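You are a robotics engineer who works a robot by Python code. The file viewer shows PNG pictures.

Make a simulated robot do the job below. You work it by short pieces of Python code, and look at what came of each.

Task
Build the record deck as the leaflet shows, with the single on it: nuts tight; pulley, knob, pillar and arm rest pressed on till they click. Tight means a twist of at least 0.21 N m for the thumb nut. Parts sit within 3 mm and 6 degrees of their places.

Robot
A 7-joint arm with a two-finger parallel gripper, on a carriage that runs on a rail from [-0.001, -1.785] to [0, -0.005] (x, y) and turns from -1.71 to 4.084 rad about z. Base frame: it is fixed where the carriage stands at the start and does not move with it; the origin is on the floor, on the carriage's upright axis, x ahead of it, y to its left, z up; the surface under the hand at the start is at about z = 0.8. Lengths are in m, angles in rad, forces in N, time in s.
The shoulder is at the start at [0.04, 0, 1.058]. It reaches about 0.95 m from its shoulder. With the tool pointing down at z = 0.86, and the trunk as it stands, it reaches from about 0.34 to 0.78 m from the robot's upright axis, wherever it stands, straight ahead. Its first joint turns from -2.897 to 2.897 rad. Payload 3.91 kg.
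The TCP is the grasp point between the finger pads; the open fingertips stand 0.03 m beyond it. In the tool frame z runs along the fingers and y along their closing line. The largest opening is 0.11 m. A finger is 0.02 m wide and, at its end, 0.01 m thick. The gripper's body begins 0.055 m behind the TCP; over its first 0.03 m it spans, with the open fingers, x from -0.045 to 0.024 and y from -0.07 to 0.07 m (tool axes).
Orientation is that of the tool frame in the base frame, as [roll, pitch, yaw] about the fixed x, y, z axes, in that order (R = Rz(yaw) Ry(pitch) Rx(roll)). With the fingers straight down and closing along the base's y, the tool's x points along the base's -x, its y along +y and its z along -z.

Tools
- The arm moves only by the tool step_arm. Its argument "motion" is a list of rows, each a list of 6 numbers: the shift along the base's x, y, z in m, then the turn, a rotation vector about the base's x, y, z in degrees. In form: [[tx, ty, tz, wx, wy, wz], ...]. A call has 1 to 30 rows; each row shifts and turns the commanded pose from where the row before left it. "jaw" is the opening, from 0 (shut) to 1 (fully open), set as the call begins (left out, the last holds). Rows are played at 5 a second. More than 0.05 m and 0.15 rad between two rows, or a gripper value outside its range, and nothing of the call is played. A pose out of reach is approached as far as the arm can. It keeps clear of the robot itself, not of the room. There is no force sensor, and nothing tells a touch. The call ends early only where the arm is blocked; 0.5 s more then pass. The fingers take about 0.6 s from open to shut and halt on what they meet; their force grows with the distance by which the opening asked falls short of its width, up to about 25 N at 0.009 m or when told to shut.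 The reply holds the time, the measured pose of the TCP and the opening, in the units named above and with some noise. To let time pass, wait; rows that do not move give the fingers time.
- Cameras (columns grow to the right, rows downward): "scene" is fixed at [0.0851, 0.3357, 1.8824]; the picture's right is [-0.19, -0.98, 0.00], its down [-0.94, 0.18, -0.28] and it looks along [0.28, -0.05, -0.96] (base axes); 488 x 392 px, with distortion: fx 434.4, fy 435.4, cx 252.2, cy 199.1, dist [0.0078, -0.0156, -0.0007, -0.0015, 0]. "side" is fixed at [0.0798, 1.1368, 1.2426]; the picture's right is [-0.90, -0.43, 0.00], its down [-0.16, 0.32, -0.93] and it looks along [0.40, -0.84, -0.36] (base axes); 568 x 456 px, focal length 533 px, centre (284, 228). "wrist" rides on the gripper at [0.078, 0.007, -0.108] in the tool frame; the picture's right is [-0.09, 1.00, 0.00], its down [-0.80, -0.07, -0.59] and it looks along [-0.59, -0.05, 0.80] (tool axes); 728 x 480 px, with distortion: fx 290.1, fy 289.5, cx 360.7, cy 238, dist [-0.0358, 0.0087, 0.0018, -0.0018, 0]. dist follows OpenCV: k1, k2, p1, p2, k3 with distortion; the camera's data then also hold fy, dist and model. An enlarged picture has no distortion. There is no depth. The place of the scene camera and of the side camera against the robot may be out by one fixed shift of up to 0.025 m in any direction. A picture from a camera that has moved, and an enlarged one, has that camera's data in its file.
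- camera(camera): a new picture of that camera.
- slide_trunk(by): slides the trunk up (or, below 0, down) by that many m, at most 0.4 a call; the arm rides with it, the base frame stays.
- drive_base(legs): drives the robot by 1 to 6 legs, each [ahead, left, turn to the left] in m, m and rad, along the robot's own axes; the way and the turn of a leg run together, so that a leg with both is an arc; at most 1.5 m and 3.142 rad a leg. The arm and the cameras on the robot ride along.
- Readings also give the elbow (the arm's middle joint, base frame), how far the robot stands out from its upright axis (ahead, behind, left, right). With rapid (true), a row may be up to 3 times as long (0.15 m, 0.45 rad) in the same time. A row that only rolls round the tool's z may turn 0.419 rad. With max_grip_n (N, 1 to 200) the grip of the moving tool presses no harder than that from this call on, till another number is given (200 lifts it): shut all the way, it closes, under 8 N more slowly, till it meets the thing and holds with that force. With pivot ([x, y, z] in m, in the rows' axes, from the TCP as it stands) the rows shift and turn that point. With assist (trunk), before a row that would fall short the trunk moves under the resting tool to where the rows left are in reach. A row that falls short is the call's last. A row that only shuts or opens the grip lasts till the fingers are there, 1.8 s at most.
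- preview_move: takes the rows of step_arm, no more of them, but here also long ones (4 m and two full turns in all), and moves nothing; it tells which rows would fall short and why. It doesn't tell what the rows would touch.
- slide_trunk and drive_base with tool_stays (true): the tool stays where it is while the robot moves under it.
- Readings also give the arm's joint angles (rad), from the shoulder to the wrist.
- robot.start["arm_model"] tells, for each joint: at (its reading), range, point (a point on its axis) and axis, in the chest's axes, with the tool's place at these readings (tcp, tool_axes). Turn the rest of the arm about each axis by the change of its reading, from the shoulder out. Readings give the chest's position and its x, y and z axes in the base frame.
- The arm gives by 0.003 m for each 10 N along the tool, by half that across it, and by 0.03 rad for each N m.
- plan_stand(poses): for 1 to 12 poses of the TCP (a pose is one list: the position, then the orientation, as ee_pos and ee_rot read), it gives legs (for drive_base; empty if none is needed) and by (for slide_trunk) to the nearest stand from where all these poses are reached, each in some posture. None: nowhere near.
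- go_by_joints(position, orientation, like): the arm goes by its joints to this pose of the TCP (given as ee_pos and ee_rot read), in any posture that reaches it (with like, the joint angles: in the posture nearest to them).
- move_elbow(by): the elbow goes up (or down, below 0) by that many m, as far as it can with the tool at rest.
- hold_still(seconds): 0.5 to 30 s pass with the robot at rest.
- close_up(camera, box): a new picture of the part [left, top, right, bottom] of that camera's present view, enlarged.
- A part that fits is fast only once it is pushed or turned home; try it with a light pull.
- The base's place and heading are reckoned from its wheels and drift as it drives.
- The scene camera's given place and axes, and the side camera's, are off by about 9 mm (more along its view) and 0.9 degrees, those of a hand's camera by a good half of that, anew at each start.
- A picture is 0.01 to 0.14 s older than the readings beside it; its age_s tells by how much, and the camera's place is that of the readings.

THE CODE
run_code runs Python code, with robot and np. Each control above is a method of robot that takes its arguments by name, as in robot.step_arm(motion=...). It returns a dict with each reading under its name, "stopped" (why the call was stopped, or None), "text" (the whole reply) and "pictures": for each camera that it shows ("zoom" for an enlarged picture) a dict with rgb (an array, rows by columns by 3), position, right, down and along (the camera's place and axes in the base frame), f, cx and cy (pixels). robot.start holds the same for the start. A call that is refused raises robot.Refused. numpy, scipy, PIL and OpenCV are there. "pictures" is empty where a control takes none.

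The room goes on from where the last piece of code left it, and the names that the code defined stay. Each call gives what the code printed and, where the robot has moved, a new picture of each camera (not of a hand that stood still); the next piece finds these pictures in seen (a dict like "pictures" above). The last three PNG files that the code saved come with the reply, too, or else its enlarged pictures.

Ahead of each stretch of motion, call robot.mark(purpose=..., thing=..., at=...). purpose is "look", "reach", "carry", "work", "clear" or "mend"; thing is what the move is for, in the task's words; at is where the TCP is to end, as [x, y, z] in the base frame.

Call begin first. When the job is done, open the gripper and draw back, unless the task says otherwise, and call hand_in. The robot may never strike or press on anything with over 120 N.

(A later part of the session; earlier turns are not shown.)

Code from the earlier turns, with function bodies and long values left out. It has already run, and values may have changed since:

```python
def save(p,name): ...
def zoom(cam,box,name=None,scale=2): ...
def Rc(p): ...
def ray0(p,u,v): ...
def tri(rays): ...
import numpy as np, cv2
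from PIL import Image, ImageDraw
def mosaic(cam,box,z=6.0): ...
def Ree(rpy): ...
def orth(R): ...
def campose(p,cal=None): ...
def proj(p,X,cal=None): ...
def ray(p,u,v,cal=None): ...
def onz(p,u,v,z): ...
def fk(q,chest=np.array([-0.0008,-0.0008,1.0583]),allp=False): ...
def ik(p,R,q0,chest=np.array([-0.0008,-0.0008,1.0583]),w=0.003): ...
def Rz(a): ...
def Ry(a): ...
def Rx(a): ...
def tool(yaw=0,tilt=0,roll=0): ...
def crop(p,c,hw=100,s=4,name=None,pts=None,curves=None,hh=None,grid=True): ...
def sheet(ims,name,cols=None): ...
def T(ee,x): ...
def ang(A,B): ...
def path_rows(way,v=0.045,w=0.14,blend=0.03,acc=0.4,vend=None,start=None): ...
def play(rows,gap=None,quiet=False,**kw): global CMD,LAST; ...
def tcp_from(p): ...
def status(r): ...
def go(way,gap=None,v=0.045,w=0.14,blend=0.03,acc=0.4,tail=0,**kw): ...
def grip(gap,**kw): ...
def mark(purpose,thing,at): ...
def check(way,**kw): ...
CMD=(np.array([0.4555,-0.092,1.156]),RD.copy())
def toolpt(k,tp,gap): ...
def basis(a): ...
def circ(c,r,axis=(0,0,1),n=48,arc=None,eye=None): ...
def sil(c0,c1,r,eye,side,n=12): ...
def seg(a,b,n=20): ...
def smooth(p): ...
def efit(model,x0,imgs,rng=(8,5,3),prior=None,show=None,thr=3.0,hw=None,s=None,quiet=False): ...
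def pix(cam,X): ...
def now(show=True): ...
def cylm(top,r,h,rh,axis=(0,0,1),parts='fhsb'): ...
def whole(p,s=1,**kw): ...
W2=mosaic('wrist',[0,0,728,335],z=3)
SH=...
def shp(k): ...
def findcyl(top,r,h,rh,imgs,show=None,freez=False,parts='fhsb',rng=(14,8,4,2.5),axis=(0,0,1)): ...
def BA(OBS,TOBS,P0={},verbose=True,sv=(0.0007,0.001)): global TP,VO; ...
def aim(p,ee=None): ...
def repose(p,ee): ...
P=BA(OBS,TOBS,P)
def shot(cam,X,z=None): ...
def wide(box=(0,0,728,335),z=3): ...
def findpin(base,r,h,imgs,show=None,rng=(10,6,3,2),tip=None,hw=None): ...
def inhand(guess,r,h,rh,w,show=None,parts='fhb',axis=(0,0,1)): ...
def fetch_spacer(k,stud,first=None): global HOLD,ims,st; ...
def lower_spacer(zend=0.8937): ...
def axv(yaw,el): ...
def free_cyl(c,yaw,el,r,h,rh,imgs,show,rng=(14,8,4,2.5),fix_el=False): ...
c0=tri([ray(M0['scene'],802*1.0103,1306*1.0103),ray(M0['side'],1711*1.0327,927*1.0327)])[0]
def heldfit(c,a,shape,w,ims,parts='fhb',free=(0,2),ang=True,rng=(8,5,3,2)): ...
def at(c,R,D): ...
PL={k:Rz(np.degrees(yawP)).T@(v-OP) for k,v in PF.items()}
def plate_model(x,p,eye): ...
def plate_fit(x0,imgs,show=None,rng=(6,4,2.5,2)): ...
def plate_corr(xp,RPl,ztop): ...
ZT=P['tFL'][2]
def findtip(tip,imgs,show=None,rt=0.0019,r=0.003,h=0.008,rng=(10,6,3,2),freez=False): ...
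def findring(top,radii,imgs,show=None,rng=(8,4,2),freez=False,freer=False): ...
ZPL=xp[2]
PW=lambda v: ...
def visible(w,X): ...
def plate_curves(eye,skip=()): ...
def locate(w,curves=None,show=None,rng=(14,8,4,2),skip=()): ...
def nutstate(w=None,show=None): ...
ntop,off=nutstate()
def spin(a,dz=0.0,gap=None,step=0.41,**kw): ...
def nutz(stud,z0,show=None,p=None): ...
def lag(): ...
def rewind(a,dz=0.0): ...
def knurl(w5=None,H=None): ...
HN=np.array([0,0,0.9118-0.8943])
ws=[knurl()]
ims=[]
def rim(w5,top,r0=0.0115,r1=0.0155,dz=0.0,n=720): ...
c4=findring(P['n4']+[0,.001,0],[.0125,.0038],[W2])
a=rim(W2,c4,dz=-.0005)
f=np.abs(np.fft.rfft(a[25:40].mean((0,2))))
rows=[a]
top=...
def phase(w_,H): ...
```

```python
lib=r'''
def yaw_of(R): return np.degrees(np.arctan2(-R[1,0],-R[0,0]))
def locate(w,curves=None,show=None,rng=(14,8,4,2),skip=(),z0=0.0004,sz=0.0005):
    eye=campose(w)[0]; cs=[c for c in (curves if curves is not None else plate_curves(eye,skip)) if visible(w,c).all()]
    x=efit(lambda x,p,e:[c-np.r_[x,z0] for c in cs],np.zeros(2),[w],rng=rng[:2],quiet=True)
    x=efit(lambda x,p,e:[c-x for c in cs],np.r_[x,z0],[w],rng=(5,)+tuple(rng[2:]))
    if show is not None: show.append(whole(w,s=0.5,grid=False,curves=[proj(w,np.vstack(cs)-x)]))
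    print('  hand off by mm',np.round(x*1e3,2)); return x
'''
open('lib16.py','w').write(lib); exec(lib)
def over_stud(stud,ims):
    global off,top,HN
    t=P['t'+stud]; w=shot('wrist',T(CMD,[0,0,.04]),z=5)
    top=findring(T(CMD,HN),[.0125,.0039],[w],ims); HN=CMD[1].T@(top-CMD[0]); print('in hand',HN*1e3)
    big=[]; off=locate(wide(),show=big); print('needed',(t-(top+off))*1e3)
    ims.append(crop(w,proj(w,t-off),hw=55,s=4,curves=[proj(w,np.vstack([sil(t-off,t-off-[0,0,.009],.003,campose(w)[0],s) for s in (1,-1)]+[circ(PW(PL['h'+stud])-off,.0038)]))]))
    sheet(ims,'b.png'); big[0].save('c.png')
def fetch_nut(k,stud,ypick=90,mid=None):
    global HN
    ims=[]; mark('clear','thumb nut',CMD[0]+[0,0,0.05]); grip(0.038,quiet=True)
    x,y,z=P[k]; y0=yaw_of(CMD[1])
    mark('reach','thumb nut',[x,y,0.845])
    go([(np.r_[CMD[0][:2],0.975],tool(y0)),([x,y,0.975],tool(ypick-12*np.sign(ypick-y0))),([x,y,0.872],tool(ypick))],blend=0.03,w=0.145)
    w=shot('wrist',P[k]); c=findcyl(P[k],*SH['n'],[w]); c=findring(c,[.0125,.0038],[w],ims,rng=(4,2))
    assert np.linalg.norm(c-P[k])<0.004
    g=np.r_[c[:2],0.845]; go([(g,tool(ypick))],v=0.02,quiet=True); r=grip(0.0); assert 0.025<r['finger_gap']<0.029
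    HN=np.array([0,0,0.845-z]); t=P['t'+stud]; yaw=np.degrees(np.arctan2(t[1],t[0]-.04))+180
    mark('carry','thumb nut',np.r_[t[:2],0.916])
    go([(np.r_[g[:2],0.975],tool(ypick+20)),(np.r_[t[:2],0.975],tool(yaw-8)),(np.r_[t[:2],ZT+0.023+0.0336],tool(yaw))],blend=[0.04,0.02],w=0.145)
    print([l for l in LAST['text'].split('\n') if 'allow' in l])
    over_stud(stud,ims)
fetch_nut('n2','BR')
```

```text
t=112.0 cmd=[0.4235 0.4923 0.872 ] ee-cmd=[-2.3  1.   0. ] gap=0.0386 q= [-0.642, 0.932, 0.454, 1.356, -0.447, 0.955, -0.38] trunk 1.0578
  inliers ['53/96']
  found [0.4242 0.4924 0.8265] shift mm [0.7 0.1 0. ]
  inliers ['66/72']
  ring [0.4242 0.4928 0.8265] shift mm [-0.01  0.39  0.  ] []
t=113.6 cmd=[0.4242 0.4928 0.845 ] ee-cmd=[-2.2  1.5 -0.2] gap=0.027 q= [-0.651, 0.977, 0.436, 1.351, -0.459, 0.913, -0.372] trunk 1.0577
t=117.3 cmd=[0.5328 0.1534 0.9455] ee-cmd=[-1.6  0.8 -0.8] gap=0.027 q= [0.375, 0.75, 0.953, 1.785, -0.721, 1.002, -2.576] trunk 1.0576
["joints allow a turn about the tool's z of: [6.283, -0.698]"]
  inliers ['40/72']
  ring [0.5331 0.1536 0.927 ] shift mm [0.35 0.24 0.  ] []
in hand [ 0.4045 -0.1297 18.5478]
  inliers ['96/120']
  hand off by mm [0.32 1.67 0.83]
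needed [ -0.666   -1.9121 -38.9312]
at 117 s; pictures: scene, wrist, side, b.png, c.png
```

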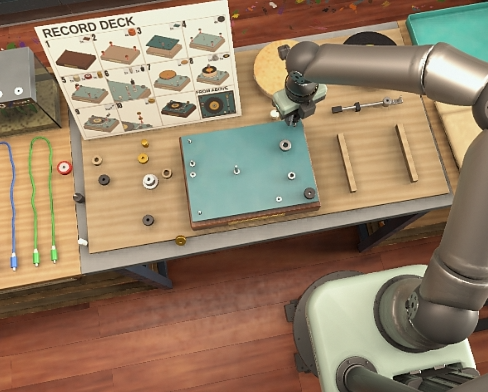

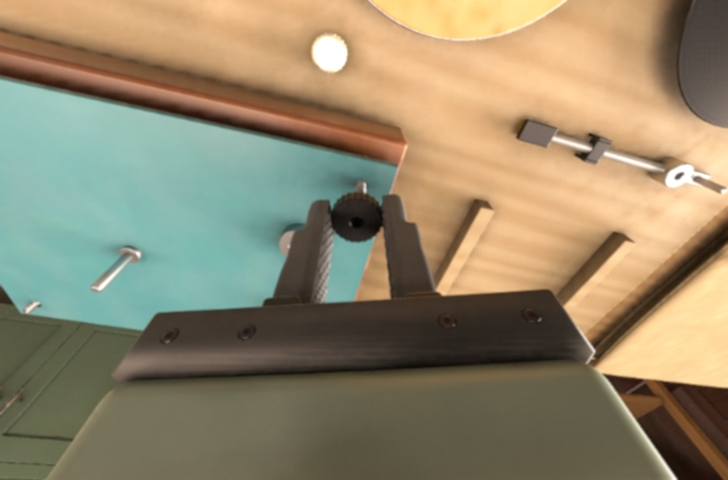

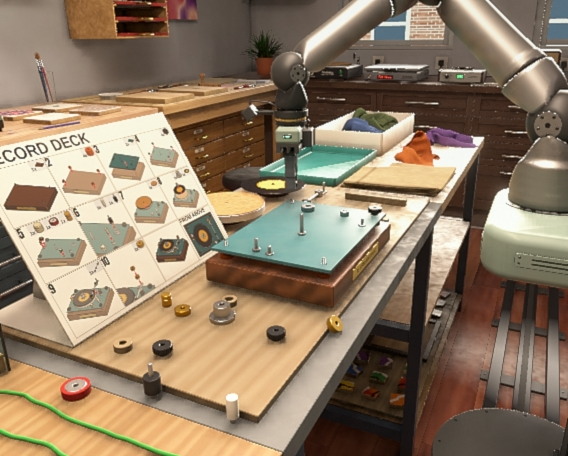

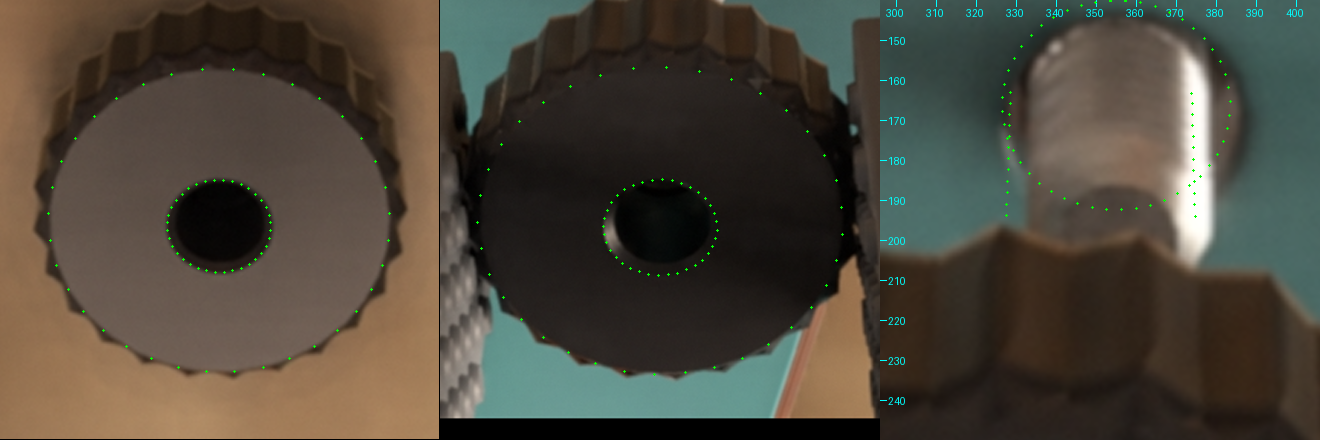

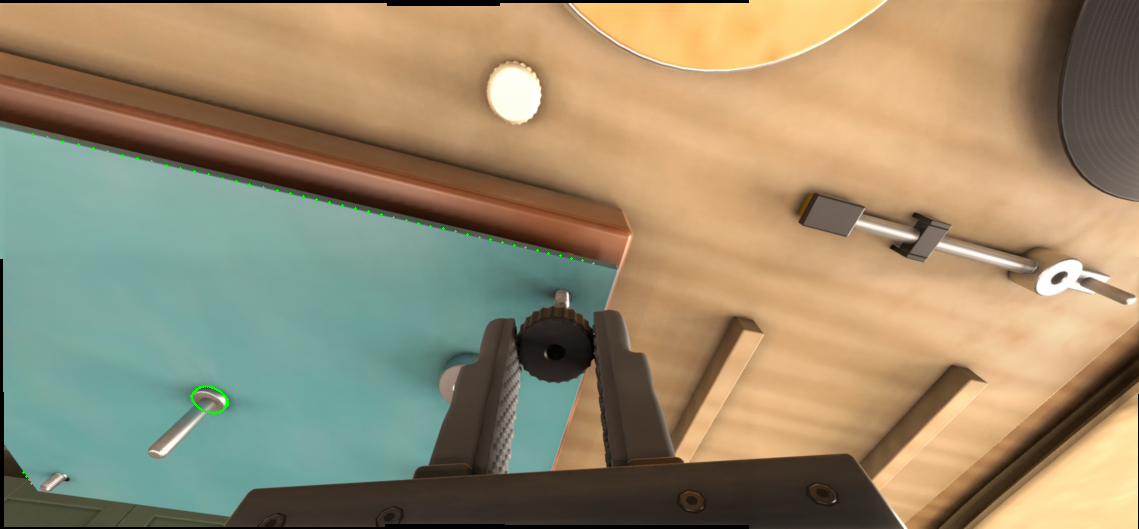

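```python
stud='BR'; t=P['t'+stud]
w=shot('wrist',T(CMD,[0,0,.04]),z=5)
tip=onz(w,356.3,199.5,ZT-off[2]); print('tip-based need',(tip-top)[:2]*1e3,' locate need',(t-top-off)[:2]*1e3)
def seat_nut(d,stud):
    global c0
    R0=CMD[1]; xy=CMD[0][:2]+d
    zc=ZPL+0.0152+0.0018+HN[2]-off[2]
    go([(np.r_[xy,CMD[0][2]-0.016],R0,0.014),(np.r_[xy,zc],R0,0.005)],blend=0.004)
    mark('work','thumb nut',np.r_[xy,zc-0.002])
    dz=LAST['ee_pos'][2]-CMD[0][2]; assert dz<0.0045, dz
seat_nut((tip-top)[:2],stud)
sA=shot('side',t+[0,0,.015])
r=spin(5.5,dz=-0.0005); lag()
ims=[crop(sA,proj(sA,t+[0,0,.005]),hw=70,s=3.1)]; z1=nutz(stud,0.8972,ims); sheet(ims,'b.png')
```

```text
tip-based need [-1.1449 -2.6803]  locate need [-0.666  -1.9121]
t=118.5 cmd=[0.5316 0.1507 0.9138] ee-cmd=[-0.8  0.9  2.5] gap=0.0268 q= [0.356, 0.787, 0.913, 1.808, -0.763, 0.944, -2.55] trunk 1.0577
t=121.9 cmd=[0.5316 0.1507 0.9133] ee-cmd=[-1.5  0.8  2.1] gap=0.0268 q= [-0.616, 0.614, -0.414, 1.81, 0.337, 0.784, 2.079] trunk 1.0576
  lag mrad [ 4.  -2.9  9.5] [ 2.8 -3.3  8.1]
  inliers ['36/72']
  nut top 0.89714 gap mm 2.84 lat 0.26
at 122 s; pictures: scene, wrist, side, b.png
```

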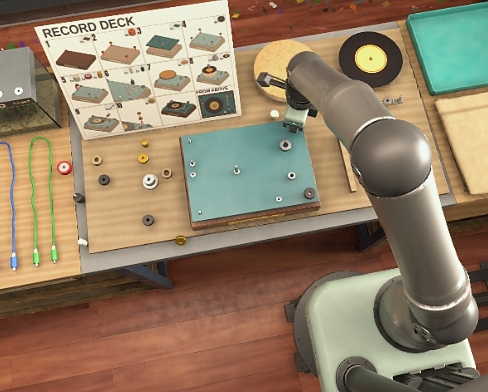

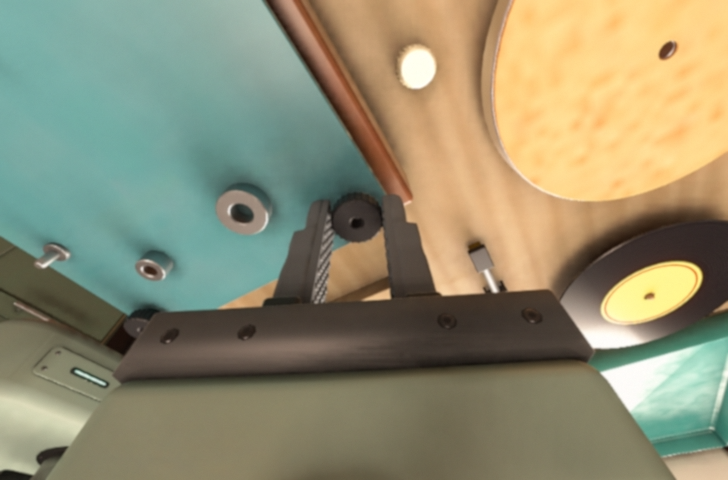

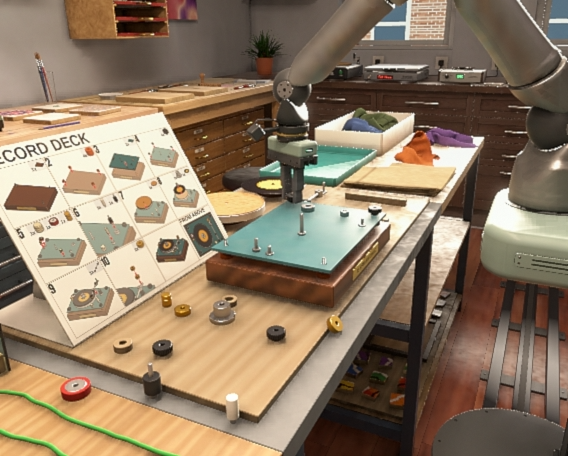

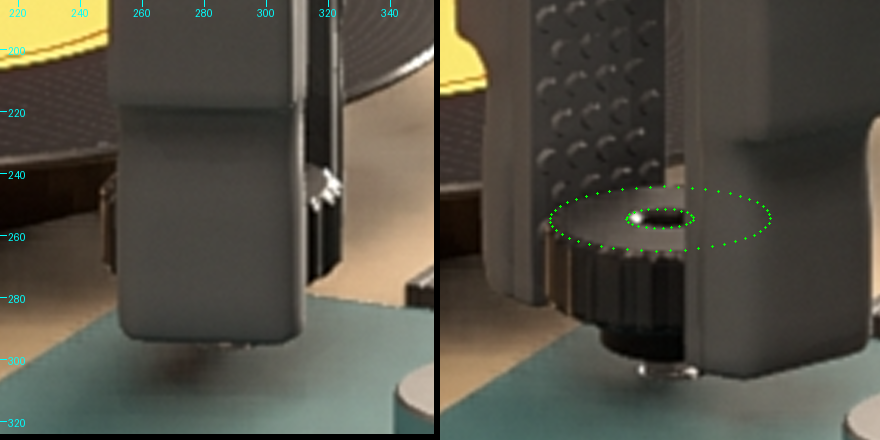

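```python
def wshot(): return shot('wrist',T(CMD,HN),z=6)
def screw_down(stud,ztop,rest,back=6.6,unload=0.0015):
    "rest: what is left of the present stroke"
    global HN,ws
    need=(ztop-0.8943)*1e3*2*np.pi+2.0+0.55
    if rest>0: spin(rest,quiet=True); need-=rest
    n=int(np.ceil(need/(back+0.05))); print('need',need,n)
    for i in range(n):
        a=min(back,need); last=i==n-1
        rewind(max(a,1.5) if last else back,dz=unload if i==0 else 0); grip(0.0,quiet=True)
        if not last: spin(a,dz=-0.001*a/6.283,quiet=True); need-=a; continue
        HN=np.array([0,0,CMD[0][2]-0.8943-max(0,(a-2.5))/6283]); ws=[wshot()]
        spin(a-0.39,dz=-0.001*max(0,a-2.5)/6.283); lag(); ws.append(wshot())
        spin(0.39); lag(); ws.append(wshot())
    print('phases',[phase(w_,HN) for w_ in ws])
    ims=[crop(w_,proj(w_,T(w_['ee'],HN)),hw=200,s=1.3,grid=False) for w_ in ws]; nutz(stud,0.8942,ims); sheet(ims,'b.png')
screw_down('BR',z1,0.85)
```

```text
need 19.566392152726333 3
t=149.6 cmd=[0.5316 0.1507 0.9121] ee-cmd=[-1.8  1.4 -0.1] gap=0.0262 q= [-0.677, 0.635, -0.497, 1.815, 0.412, 0.792, 2.478] trunk 1.0584
  lag mrad [ 3.9 -3.   7.6] [ 1.3 -2.8  7.1]
t=150.2 cmd=[0.5316 0.1507 0.9121] ee-cmd=[-1.8  1.5 -0.7] gap=0.0273 q= [-0.745, 0.658, -0.592, 1.813, 0.492, 0.817, 2.808] trunk 1.0585
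  lag mrad [ 4.8 -2.5  8.1] [ 3.5 -3.3  8.1]
phases [(4.0, 1.7), (5.4, 1.2), (3.3, 1.6)]
  inliers ['21/72']
  nut top 0.89425 gap mm -0.05 lat -0.18
at 150 s; pictures: scene, wrist, side
```

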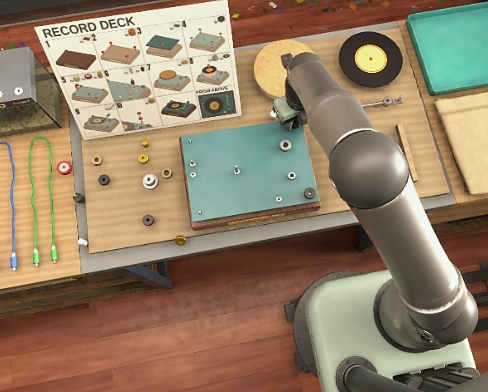

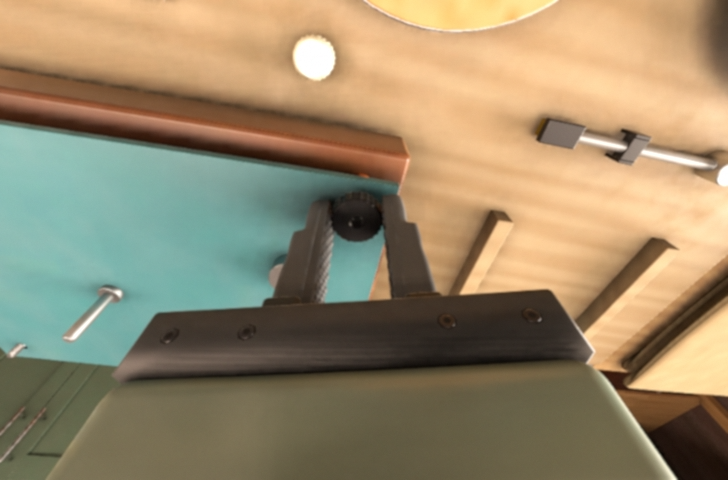

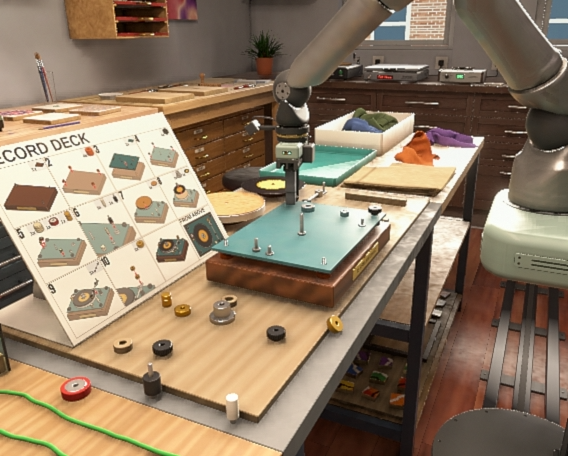

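View /workdir/runs/start0/b.png

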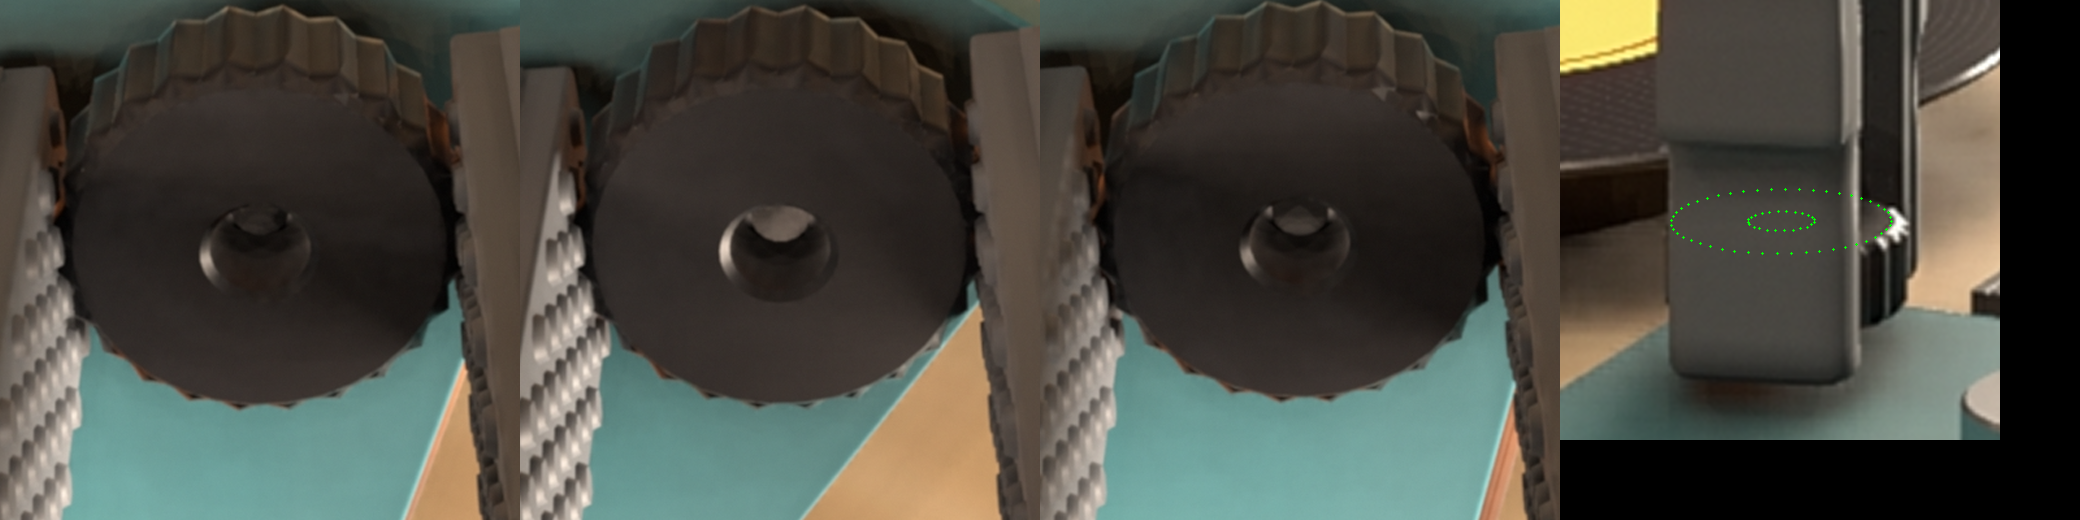

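```python
def phase2(w_,H):
    "knurl phase from both rims, deg mod 15; falls when the pads slip"
    top=T(w_['ee'],H); x=efit(lambda x,p,e:[circ(np.r_[x,top[2]],r,n=36) for r in (.0125,.0038)],top[:2],[w_],rng=(12,6,3),thr=2,quiet=True,prior=[.0005,.0001])
    cs=[]
    for dz,ix in [(-.0005,np.arange(250,470)),(-.0093,np.arange(-110,110))]:
        a=rim(w_,np.r_[x,top[2]],0.0125,0.0145,dz=dz).astype(float).mean(2); v=np.log(a+20).mean(0)[ix]; th=ix*np.pi/360
        v=(v-cv2.GaussianBlur(v[None],(0,0),15)[0])*np.hanning(len(v)); c=(v*np.exp(-1j*24*th)).sum(); cs.append(round(float(np.degrees(-np.angle(c))/24%15),1))
    return cs
spin(0.13); lag(); ws.append(wshot()); print([phase2(w_,HN) for w_ in ws])
sheet([crop(w_,proj(w_,T(w_['ee'],HN)),hw=200,s=1.5,grid=False) for w_ in ws[-2:]],'c.png')
```

```text
t=150.9 cmd=[0.5316 0.1507 0.9121] ee-cmd=[-2.2  1.7 -0.5] gap=0.0262 q= [-0.787, 0.679, -0.649, 1.81, 0.538, 0.838, 2.908] trunk 1.059
  lag mrad [1.8 1.3 3.2] [-0.8  1.9  3.1]
[[4.0, 11.7], [5.4, 12.2], [3.3, 10.9], [10.9, 2.8]]
at 151 s; pictures: scene, wrist, side, c.png
```

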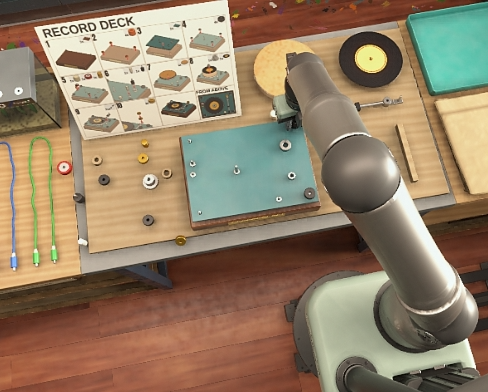

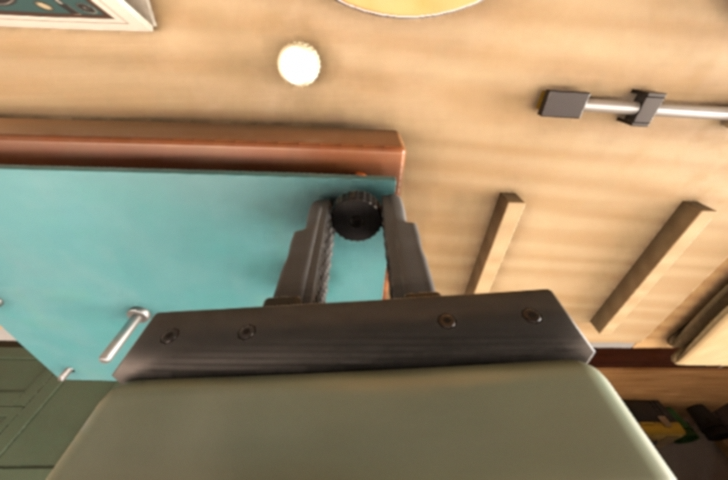

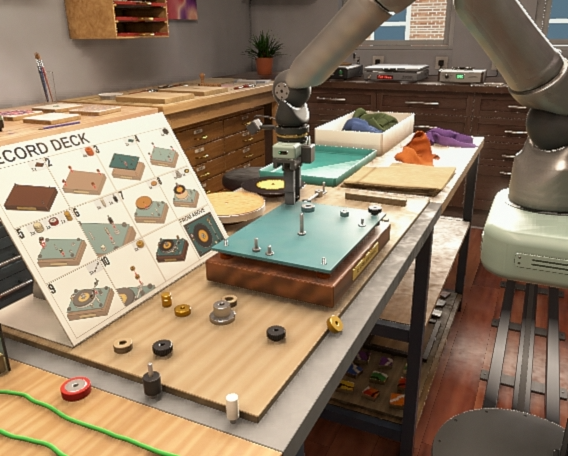

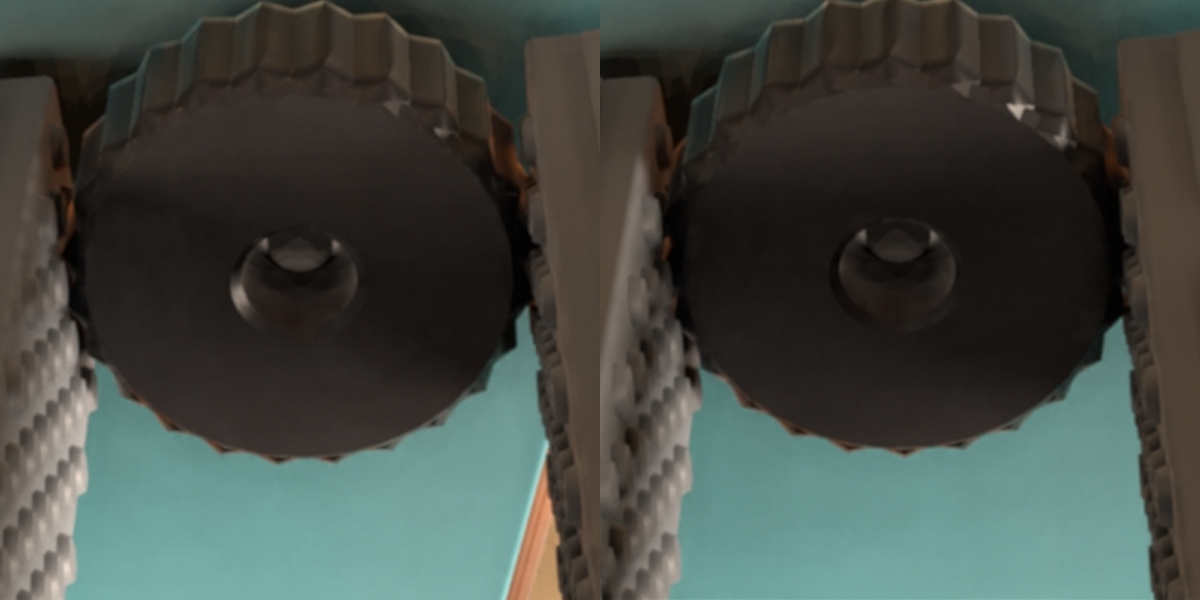

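```python
def travel(p1,y0,y1,zc=0.975,tilt1=0,down=None,blend=0.03,gap=None,vdown=0.035):
    "up, across while turning from yaw y0 to y1 (any size), and down to p1"
    a=np.r_[CMD[0][:2],zc]; b=np.r_[p1[:2],zc] if down is None else np.array(down); s=np.sign(y1-y0); lead=min(10,abs(y1-y0)/4)
    ya,yb=y0+s*lead*0.5,y1-s*lead; n=max(1,int(np.ceil(abs(yb-ya)/100)))
    way=[(a,Rz(ya-y0)@CMD[1])]+[(a+(b-a)*(i/n),tool(ya+(yb-ya)*i/n,tilt1*i/n)) for i in range(1,n+1)]+[(np.array(p1),tool(y1,tilt1),vdown)]
    return go(way,blend=blend,w=0.26,rapid=True,gap=gap)
def fetch_nut(k,stud,y0,ypick):
    global HN
    ims=[]; q0=np.array(LAST['joint angles']); mark('clear','thumb nut',CMD[0]+[0,0,0.05]); grip(0.038,quiet=True); print('released dq',np.array(LAST['joint angles'])-q0)
    x,y,z=P[k]; assert abs((yaw_of(CMD[1])-y0+180)%360-180)<1
    mark('reach','thumb nut',[x,y,0.845])
    travel([x,y,0.872],y0,ypick)
    w=shot('wrist',P[k]); c=findcyl(P[k],*SH['n'],[w]); c=findring(c,[.0125,.0038],[w],ims,rng=(4,2))
    assert np.linalg.norm(c-P[k])<0.004
    g=np.r_[c[:2],0.845]; go([(g,tool(ypick))],v=0.02,quiet=True); r=grip(0.0); assert 0.025<r['finger_gap']<0.029
    HN=np.array([0,0,0.845-z]); t=P['t'+stud]; yaw=np.degrees(np.arctan2(t[1],t[0]-.04))+180
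    mark('carry','thumb nut',np.r_[t[:2],0.916])
    travel(np.r_[t[:2]+[-.0005,-.002],ZT+0.026+0.0336],ypick,yaw)
    print([l for l in LAST['text'].split('\n') if 'allow' in l])
    over_stud(stud,ims)
y0=yaw_of(CMD[1]); print(y0); y0=y0-360 if y0>0 else y0
fetch_nut('n4','FL',y0,50)
```

```text
-173.99089111622334
released dq [ 0.     0.     0.     0.003  0.    -0.004  0.   ]
t=156.4 cmd=[0.3749 0.5519 0.872 ] ee-cmd=[-1.5  2.8  0.8] gap=0.0384 q= [-0.929, 0.949, 0.178, 1.23, -0.176, 0.981, 0.255] trunk 1.0585
  inliers ['39/96']
  found [0.3738 0.5514 0.8264] shift mm [-1.06 -0.51  0.  ]
  inliers ['59/72']
  ring [0.3741 0.5515 0.8264] shift mm [0.26 0.15 0.  ] []
t=158.2 cmd=[0.3741 0.5515 0.845 ] ee-cmd=[-1.   1.4 -1. ] gap=0.027 q= [-0.932, 0.988, 0.171, 1.239, -0.182, 0.934, 0.26] trunk 1.0585
t=162.1 cmd=[0.3538 0.4179 0.9485] ee-cmd=[-1.7  0.7 -0.6] gap=0.027 q= [-0.281, 0.738, 0.915, 1.756, -0.686, 1.002, -2.606] trunk 1.0585
["joints allow a turn about the tool's z of: [6.283, -0.698]"]
  inliers ['51/72']
  ring [0.3535 0.4177 0.9299] shift mm [-0.25 -0.14  0.  ] []
in hand [-0.2637 -0.1118 18.5999]
  inliers ['140/268']
  hand off by mm [0.87 1.11 1.57]
needed [ -0.1241   1.0385 -42.5667]
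at 162 s; pictures: scene, wrist, side, b.png, c.png
```

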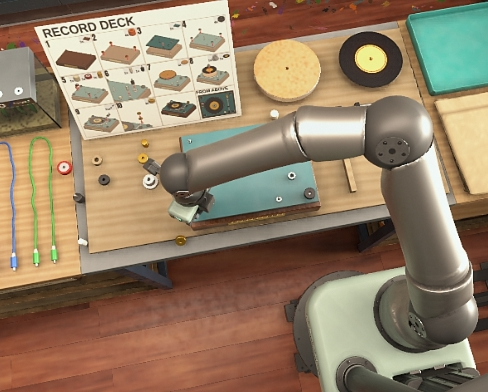

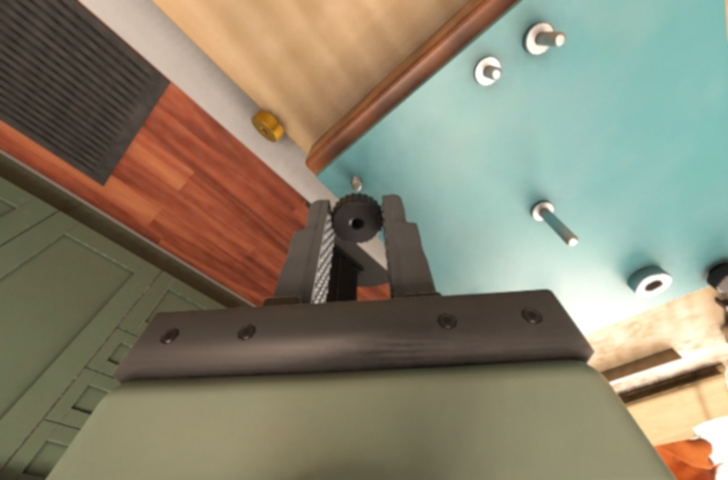

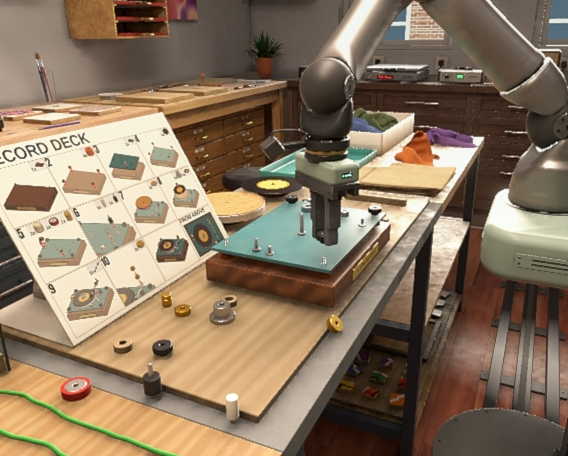

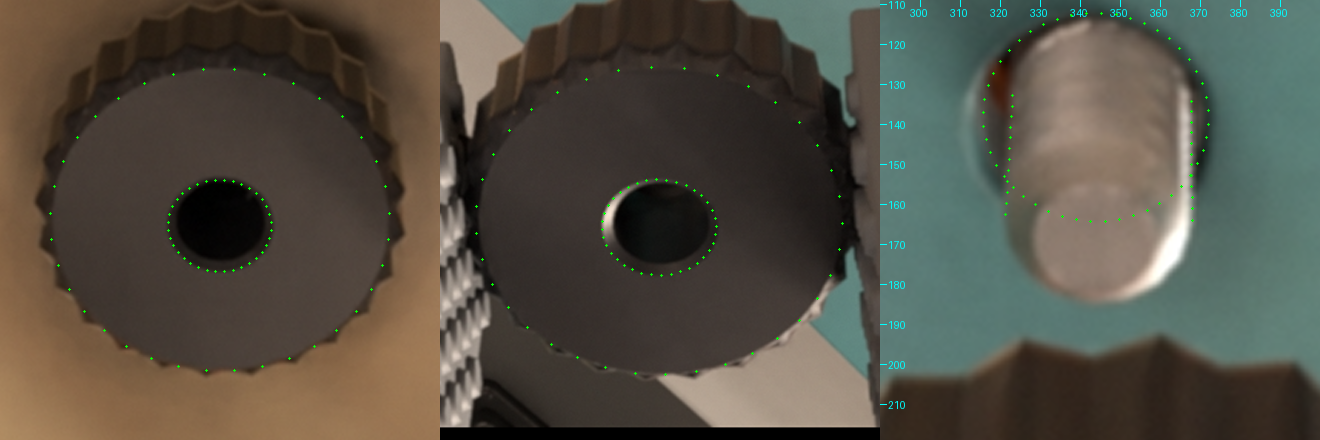

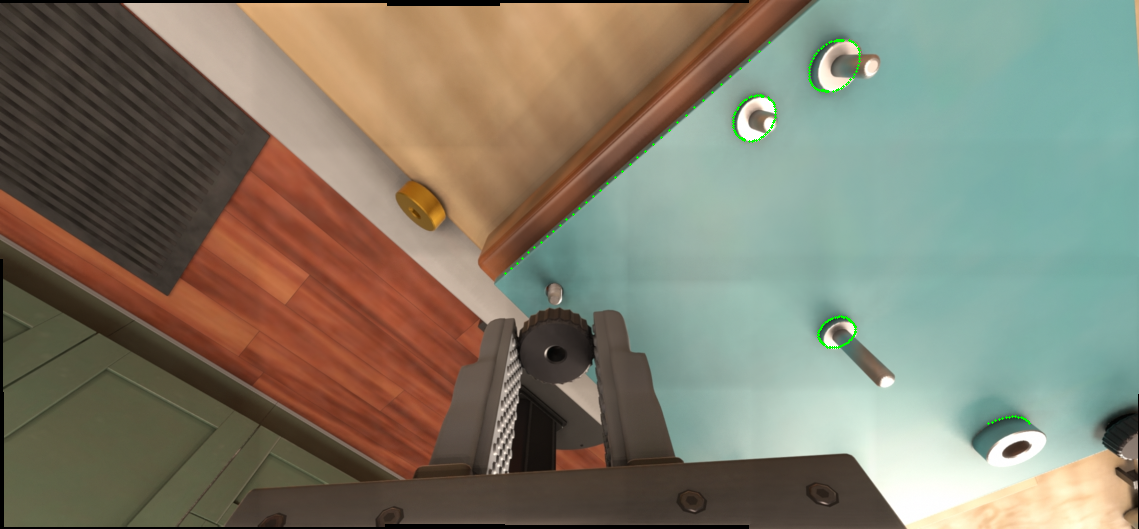

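```python
stud='FL'; t=P['t'+stud]; off[2]=0.0011
w=shot('wrist',T(CMD,[0,0,.04]),z=5)
tip=onz(w,343.5,168.5,ZT-off[2]); print('tip-based need',(tip-top)[:2]*1e3,' locate need',(t-top-off)[:2]*1e3)
seat_nut((tip-top)[:2],stud)
sA=shot('side',t+[0,0,.015])
r=spin(5.8,dz=-0.0005); lag()
ims=[crop(sA,proj(sA,t+[0,0,.005]),hw=70,s=3.1)]; z1=nutz(stud,0.8972,ims); sheet(ims,'b.png')
```

```text
tip-based need [-0.5033  0.8516]  locate need [-0.1241  1.0385]
t=163.5 cmd=[0.3533 0.4187 0.9136] ee-cmd=[-1.3  2.2  4.6] gap=0.027 q= [-0.311, 0.785, 0.873, 1.77, -0.733, 0.948, -2.574] trunk 1.0587
Traceback (most recent call last):
  File "code62", line 5, in <module>
    seat_nut((tip-top)[:2],stud)
    ~~~~~~~~^^^^^^^^^^^^^^^^^^^^
  File "code58", line 11, in seat_nut
    dz=LAST['ee_pos'][2]-CMD[0][2]; assert dz<0.0045, dz
                                           ^^^^^^^^^
AssertionError: 0.0045985889643138655
at 164 s; pictures: scene, wrist, side, 538_zoom.png
```

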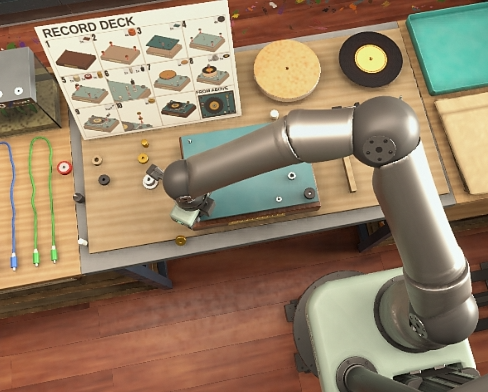

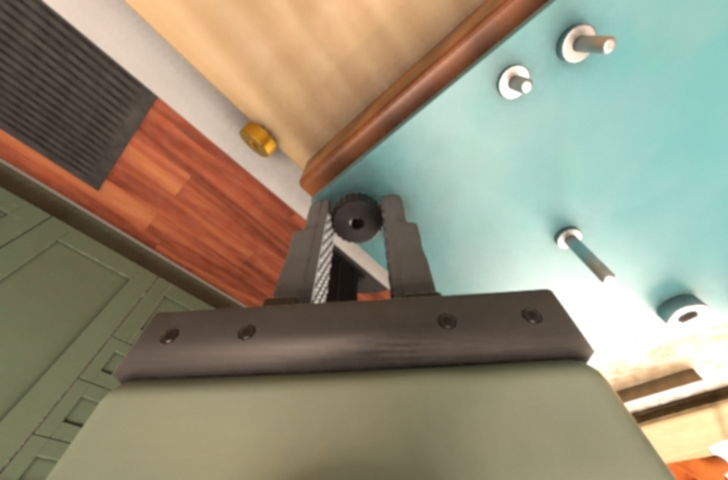

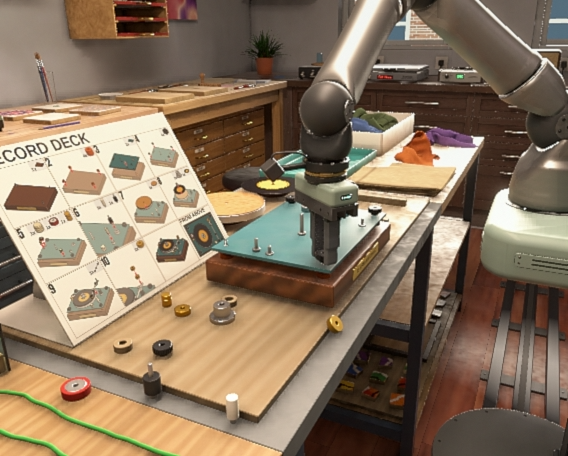

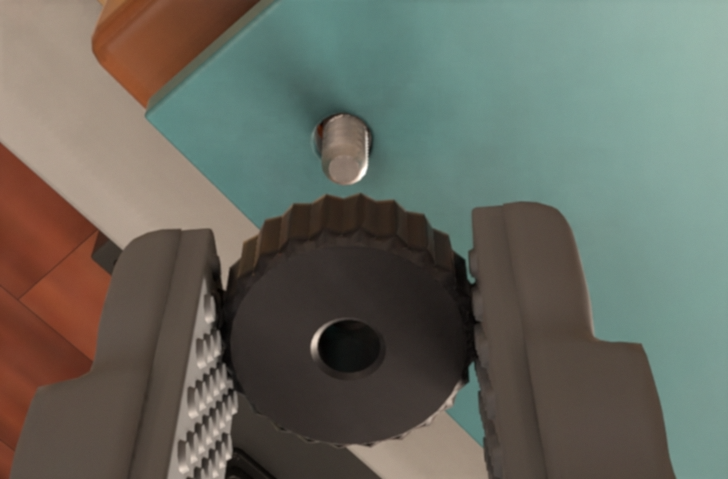

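```python
sA=shot('side',t+[0,0,.015]); big=[]; off=locate(wide(),show=big,z0=0.004); w=shot('wrist',T(CMD,HN),z=6); ims=[]
top=findring(T(CMD,HN),[.0125,.0038],[w],ims); print('nut top',top+off,'to stud',(t-top-off)*1e3); lag()
sheet([crop(sA,proj(sA,t+[0,0,.005]),hw=80,s=5,curves=[proj(sA,np.vstack(cylm(None,.0138,.0095,0)(top+off,campose(sA)[0])))]),whole(w,grid=False)],'b.png')
```

```text
inliers ['129/244']
  hand off by mm [1.33 1.73 5.12]
  inliers ['42/72']
  ring [0.353  0.4184 0.895 ] shift mm [ 0.01 -0.15  0.  ] []
nut top [0.3543 0.4202 0.9001] to stud [ -0.0933  -0.2861 -11.2114]
  lag mrad [-0.  -1.9  3.7] [-1.8 -0.7 -1.3]
at 164 s; pictures: b.png
```

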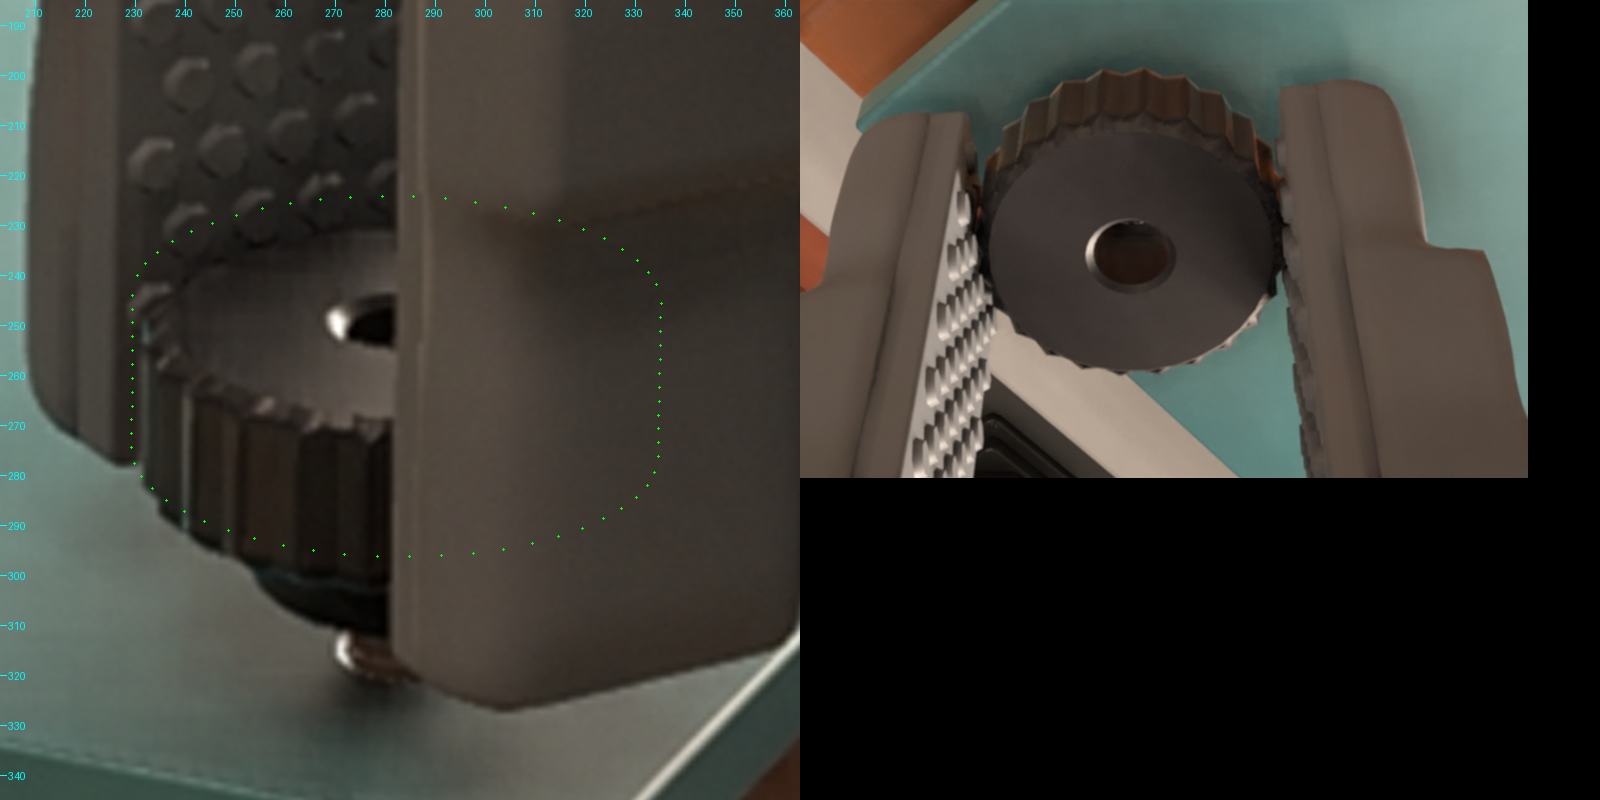

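```python
r=spin(5.8,dz=+0.0012); lag()
ims=[]; z1=nutz(stud,0.898,ims); sheet(ims,'b.png')
```

```text
t=167.3 cmd=[0.3533 0.4187 0.9148] ee-cmd=[-0.7  1.2  1.1] gap=0.027 q= [-1.309, 0.653, -0.504, 1.773, 0.41, 0.82, 2.34] trunk 1.0588
  lag mrad [ 0.  -1.  -0.4] [-1.4 -2.4 -0.5]
  inliers ['58/72']
  nut top 0.89741 gap mm 3.11 lat -0.28
at 167 s; pictures: scene, wrist, side, b.png
```

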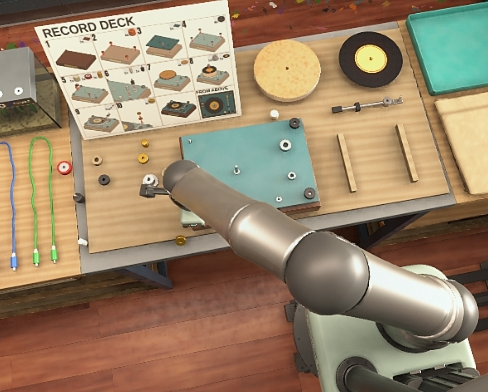

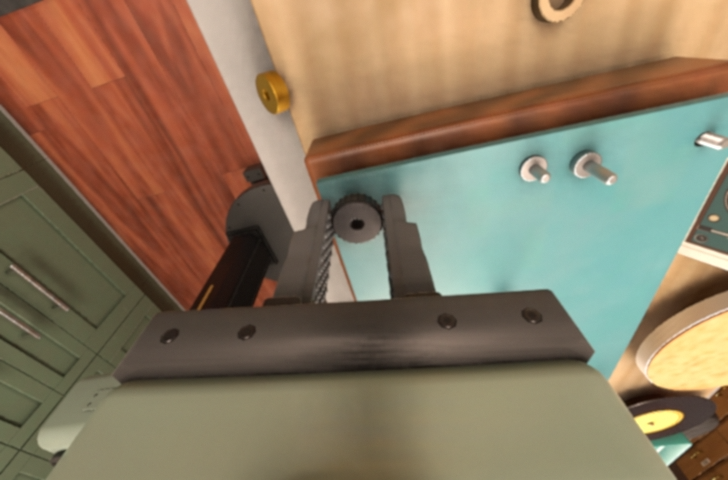

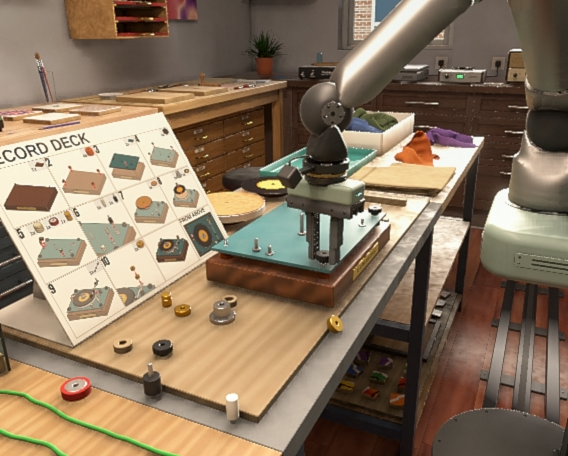

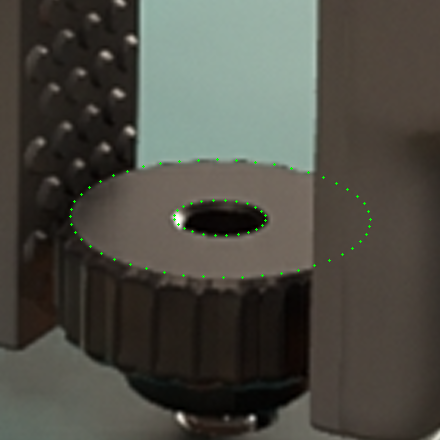

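```python
def screw_down2(stud,ztop,ycur,yend,extra=2.75,ymax=None):
    global HN,ws
    t=P['t'+stud]; az=np.degrees(np.arctan2(t[1],t[0]-.04)); hi=az+188; lo=az-188
    need=(ztop-0.8943)*1e3*2*np.pi+extra; first=True
    while True:
        full=np.radians(hi-lo); last=need<=full
        a=need if last else min(full,max(need-2.0,3.0))
        start=min(hi,max(yend+np.degrees(a),ycur+30)) if last else hi
        if not last: start=min(hi,lo+np.degrees(a))
        rewind(np.radians(start-ycur),dz=0.0008 if first else 0); grip(0.0,quiet=True); first=False; ycur=start-np.degrees(a)
        if not last: spin(a,dz=-0.001*a/6.283,quiet=True); need-=a; continue
        HN=np.array([0,0,CMD[0][2]-0.8943-max(0,(a-extra))/6283]); ws=[wshot()]; lag()
        spin(a-0.13,dz=-0.001*max(0,a-extra)/6.283); lag(); ws.append(wshot())
        spin(0.13); lag(); ws.append(wshot()); break
    print('phases',[phase2(w_,HN) for w_ in ws])
    ims=[crop(w_,proj(w_,T(w_['ee'],HN)),hw=200,s=1.2,grid=False) for w_ in ws[1:]]; nutz(stud,0.8942,ims); sheet(ims,'b.png')
    return ycur
ycur=yaw_of(CMD[1]); print(ycur)
ycur=screw_down2('FL',z1,ycur,54); print(ycur)
```

```text
-99.12899263682797
  lag mrad [ 1.7 -0.6  7.3] [ 1.1 -3.9  7.9]
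t=200.9 cmd=[0.3533 0.4187 0.9125] ee-cmd=[-0.9  1.2 -1.5] gap=0.0269 q= [-0.789, 0.609, 0.187, 1.777, -0.15, 0.771, -0.026] trunk 1.0582
  lag mrad [0.9 1.1 5.8] [-0.1  1.9  5.1]
t=201.4 cmd=[0.3533 0.4187 0.9125] ee-cmd=[-1.   1.2 -1.5] gap=0.027 q= [-0.812, 0.606, 0.155, 1.777, -0.126, 0.768, 0.086] trunk 1.0582
  lag mrad [0.7 2.9 4.2] [1.5 2.1 3.1]
phases [[5.2, 11.8], [9.3, 6.4], [4.2, 11.7]]
  inliers ['28/72']
  nut top 0.89429 gap mm -0.01 lat -0.27
54.0
at 201 s; pictures: scene, wrist, side, b.png
```

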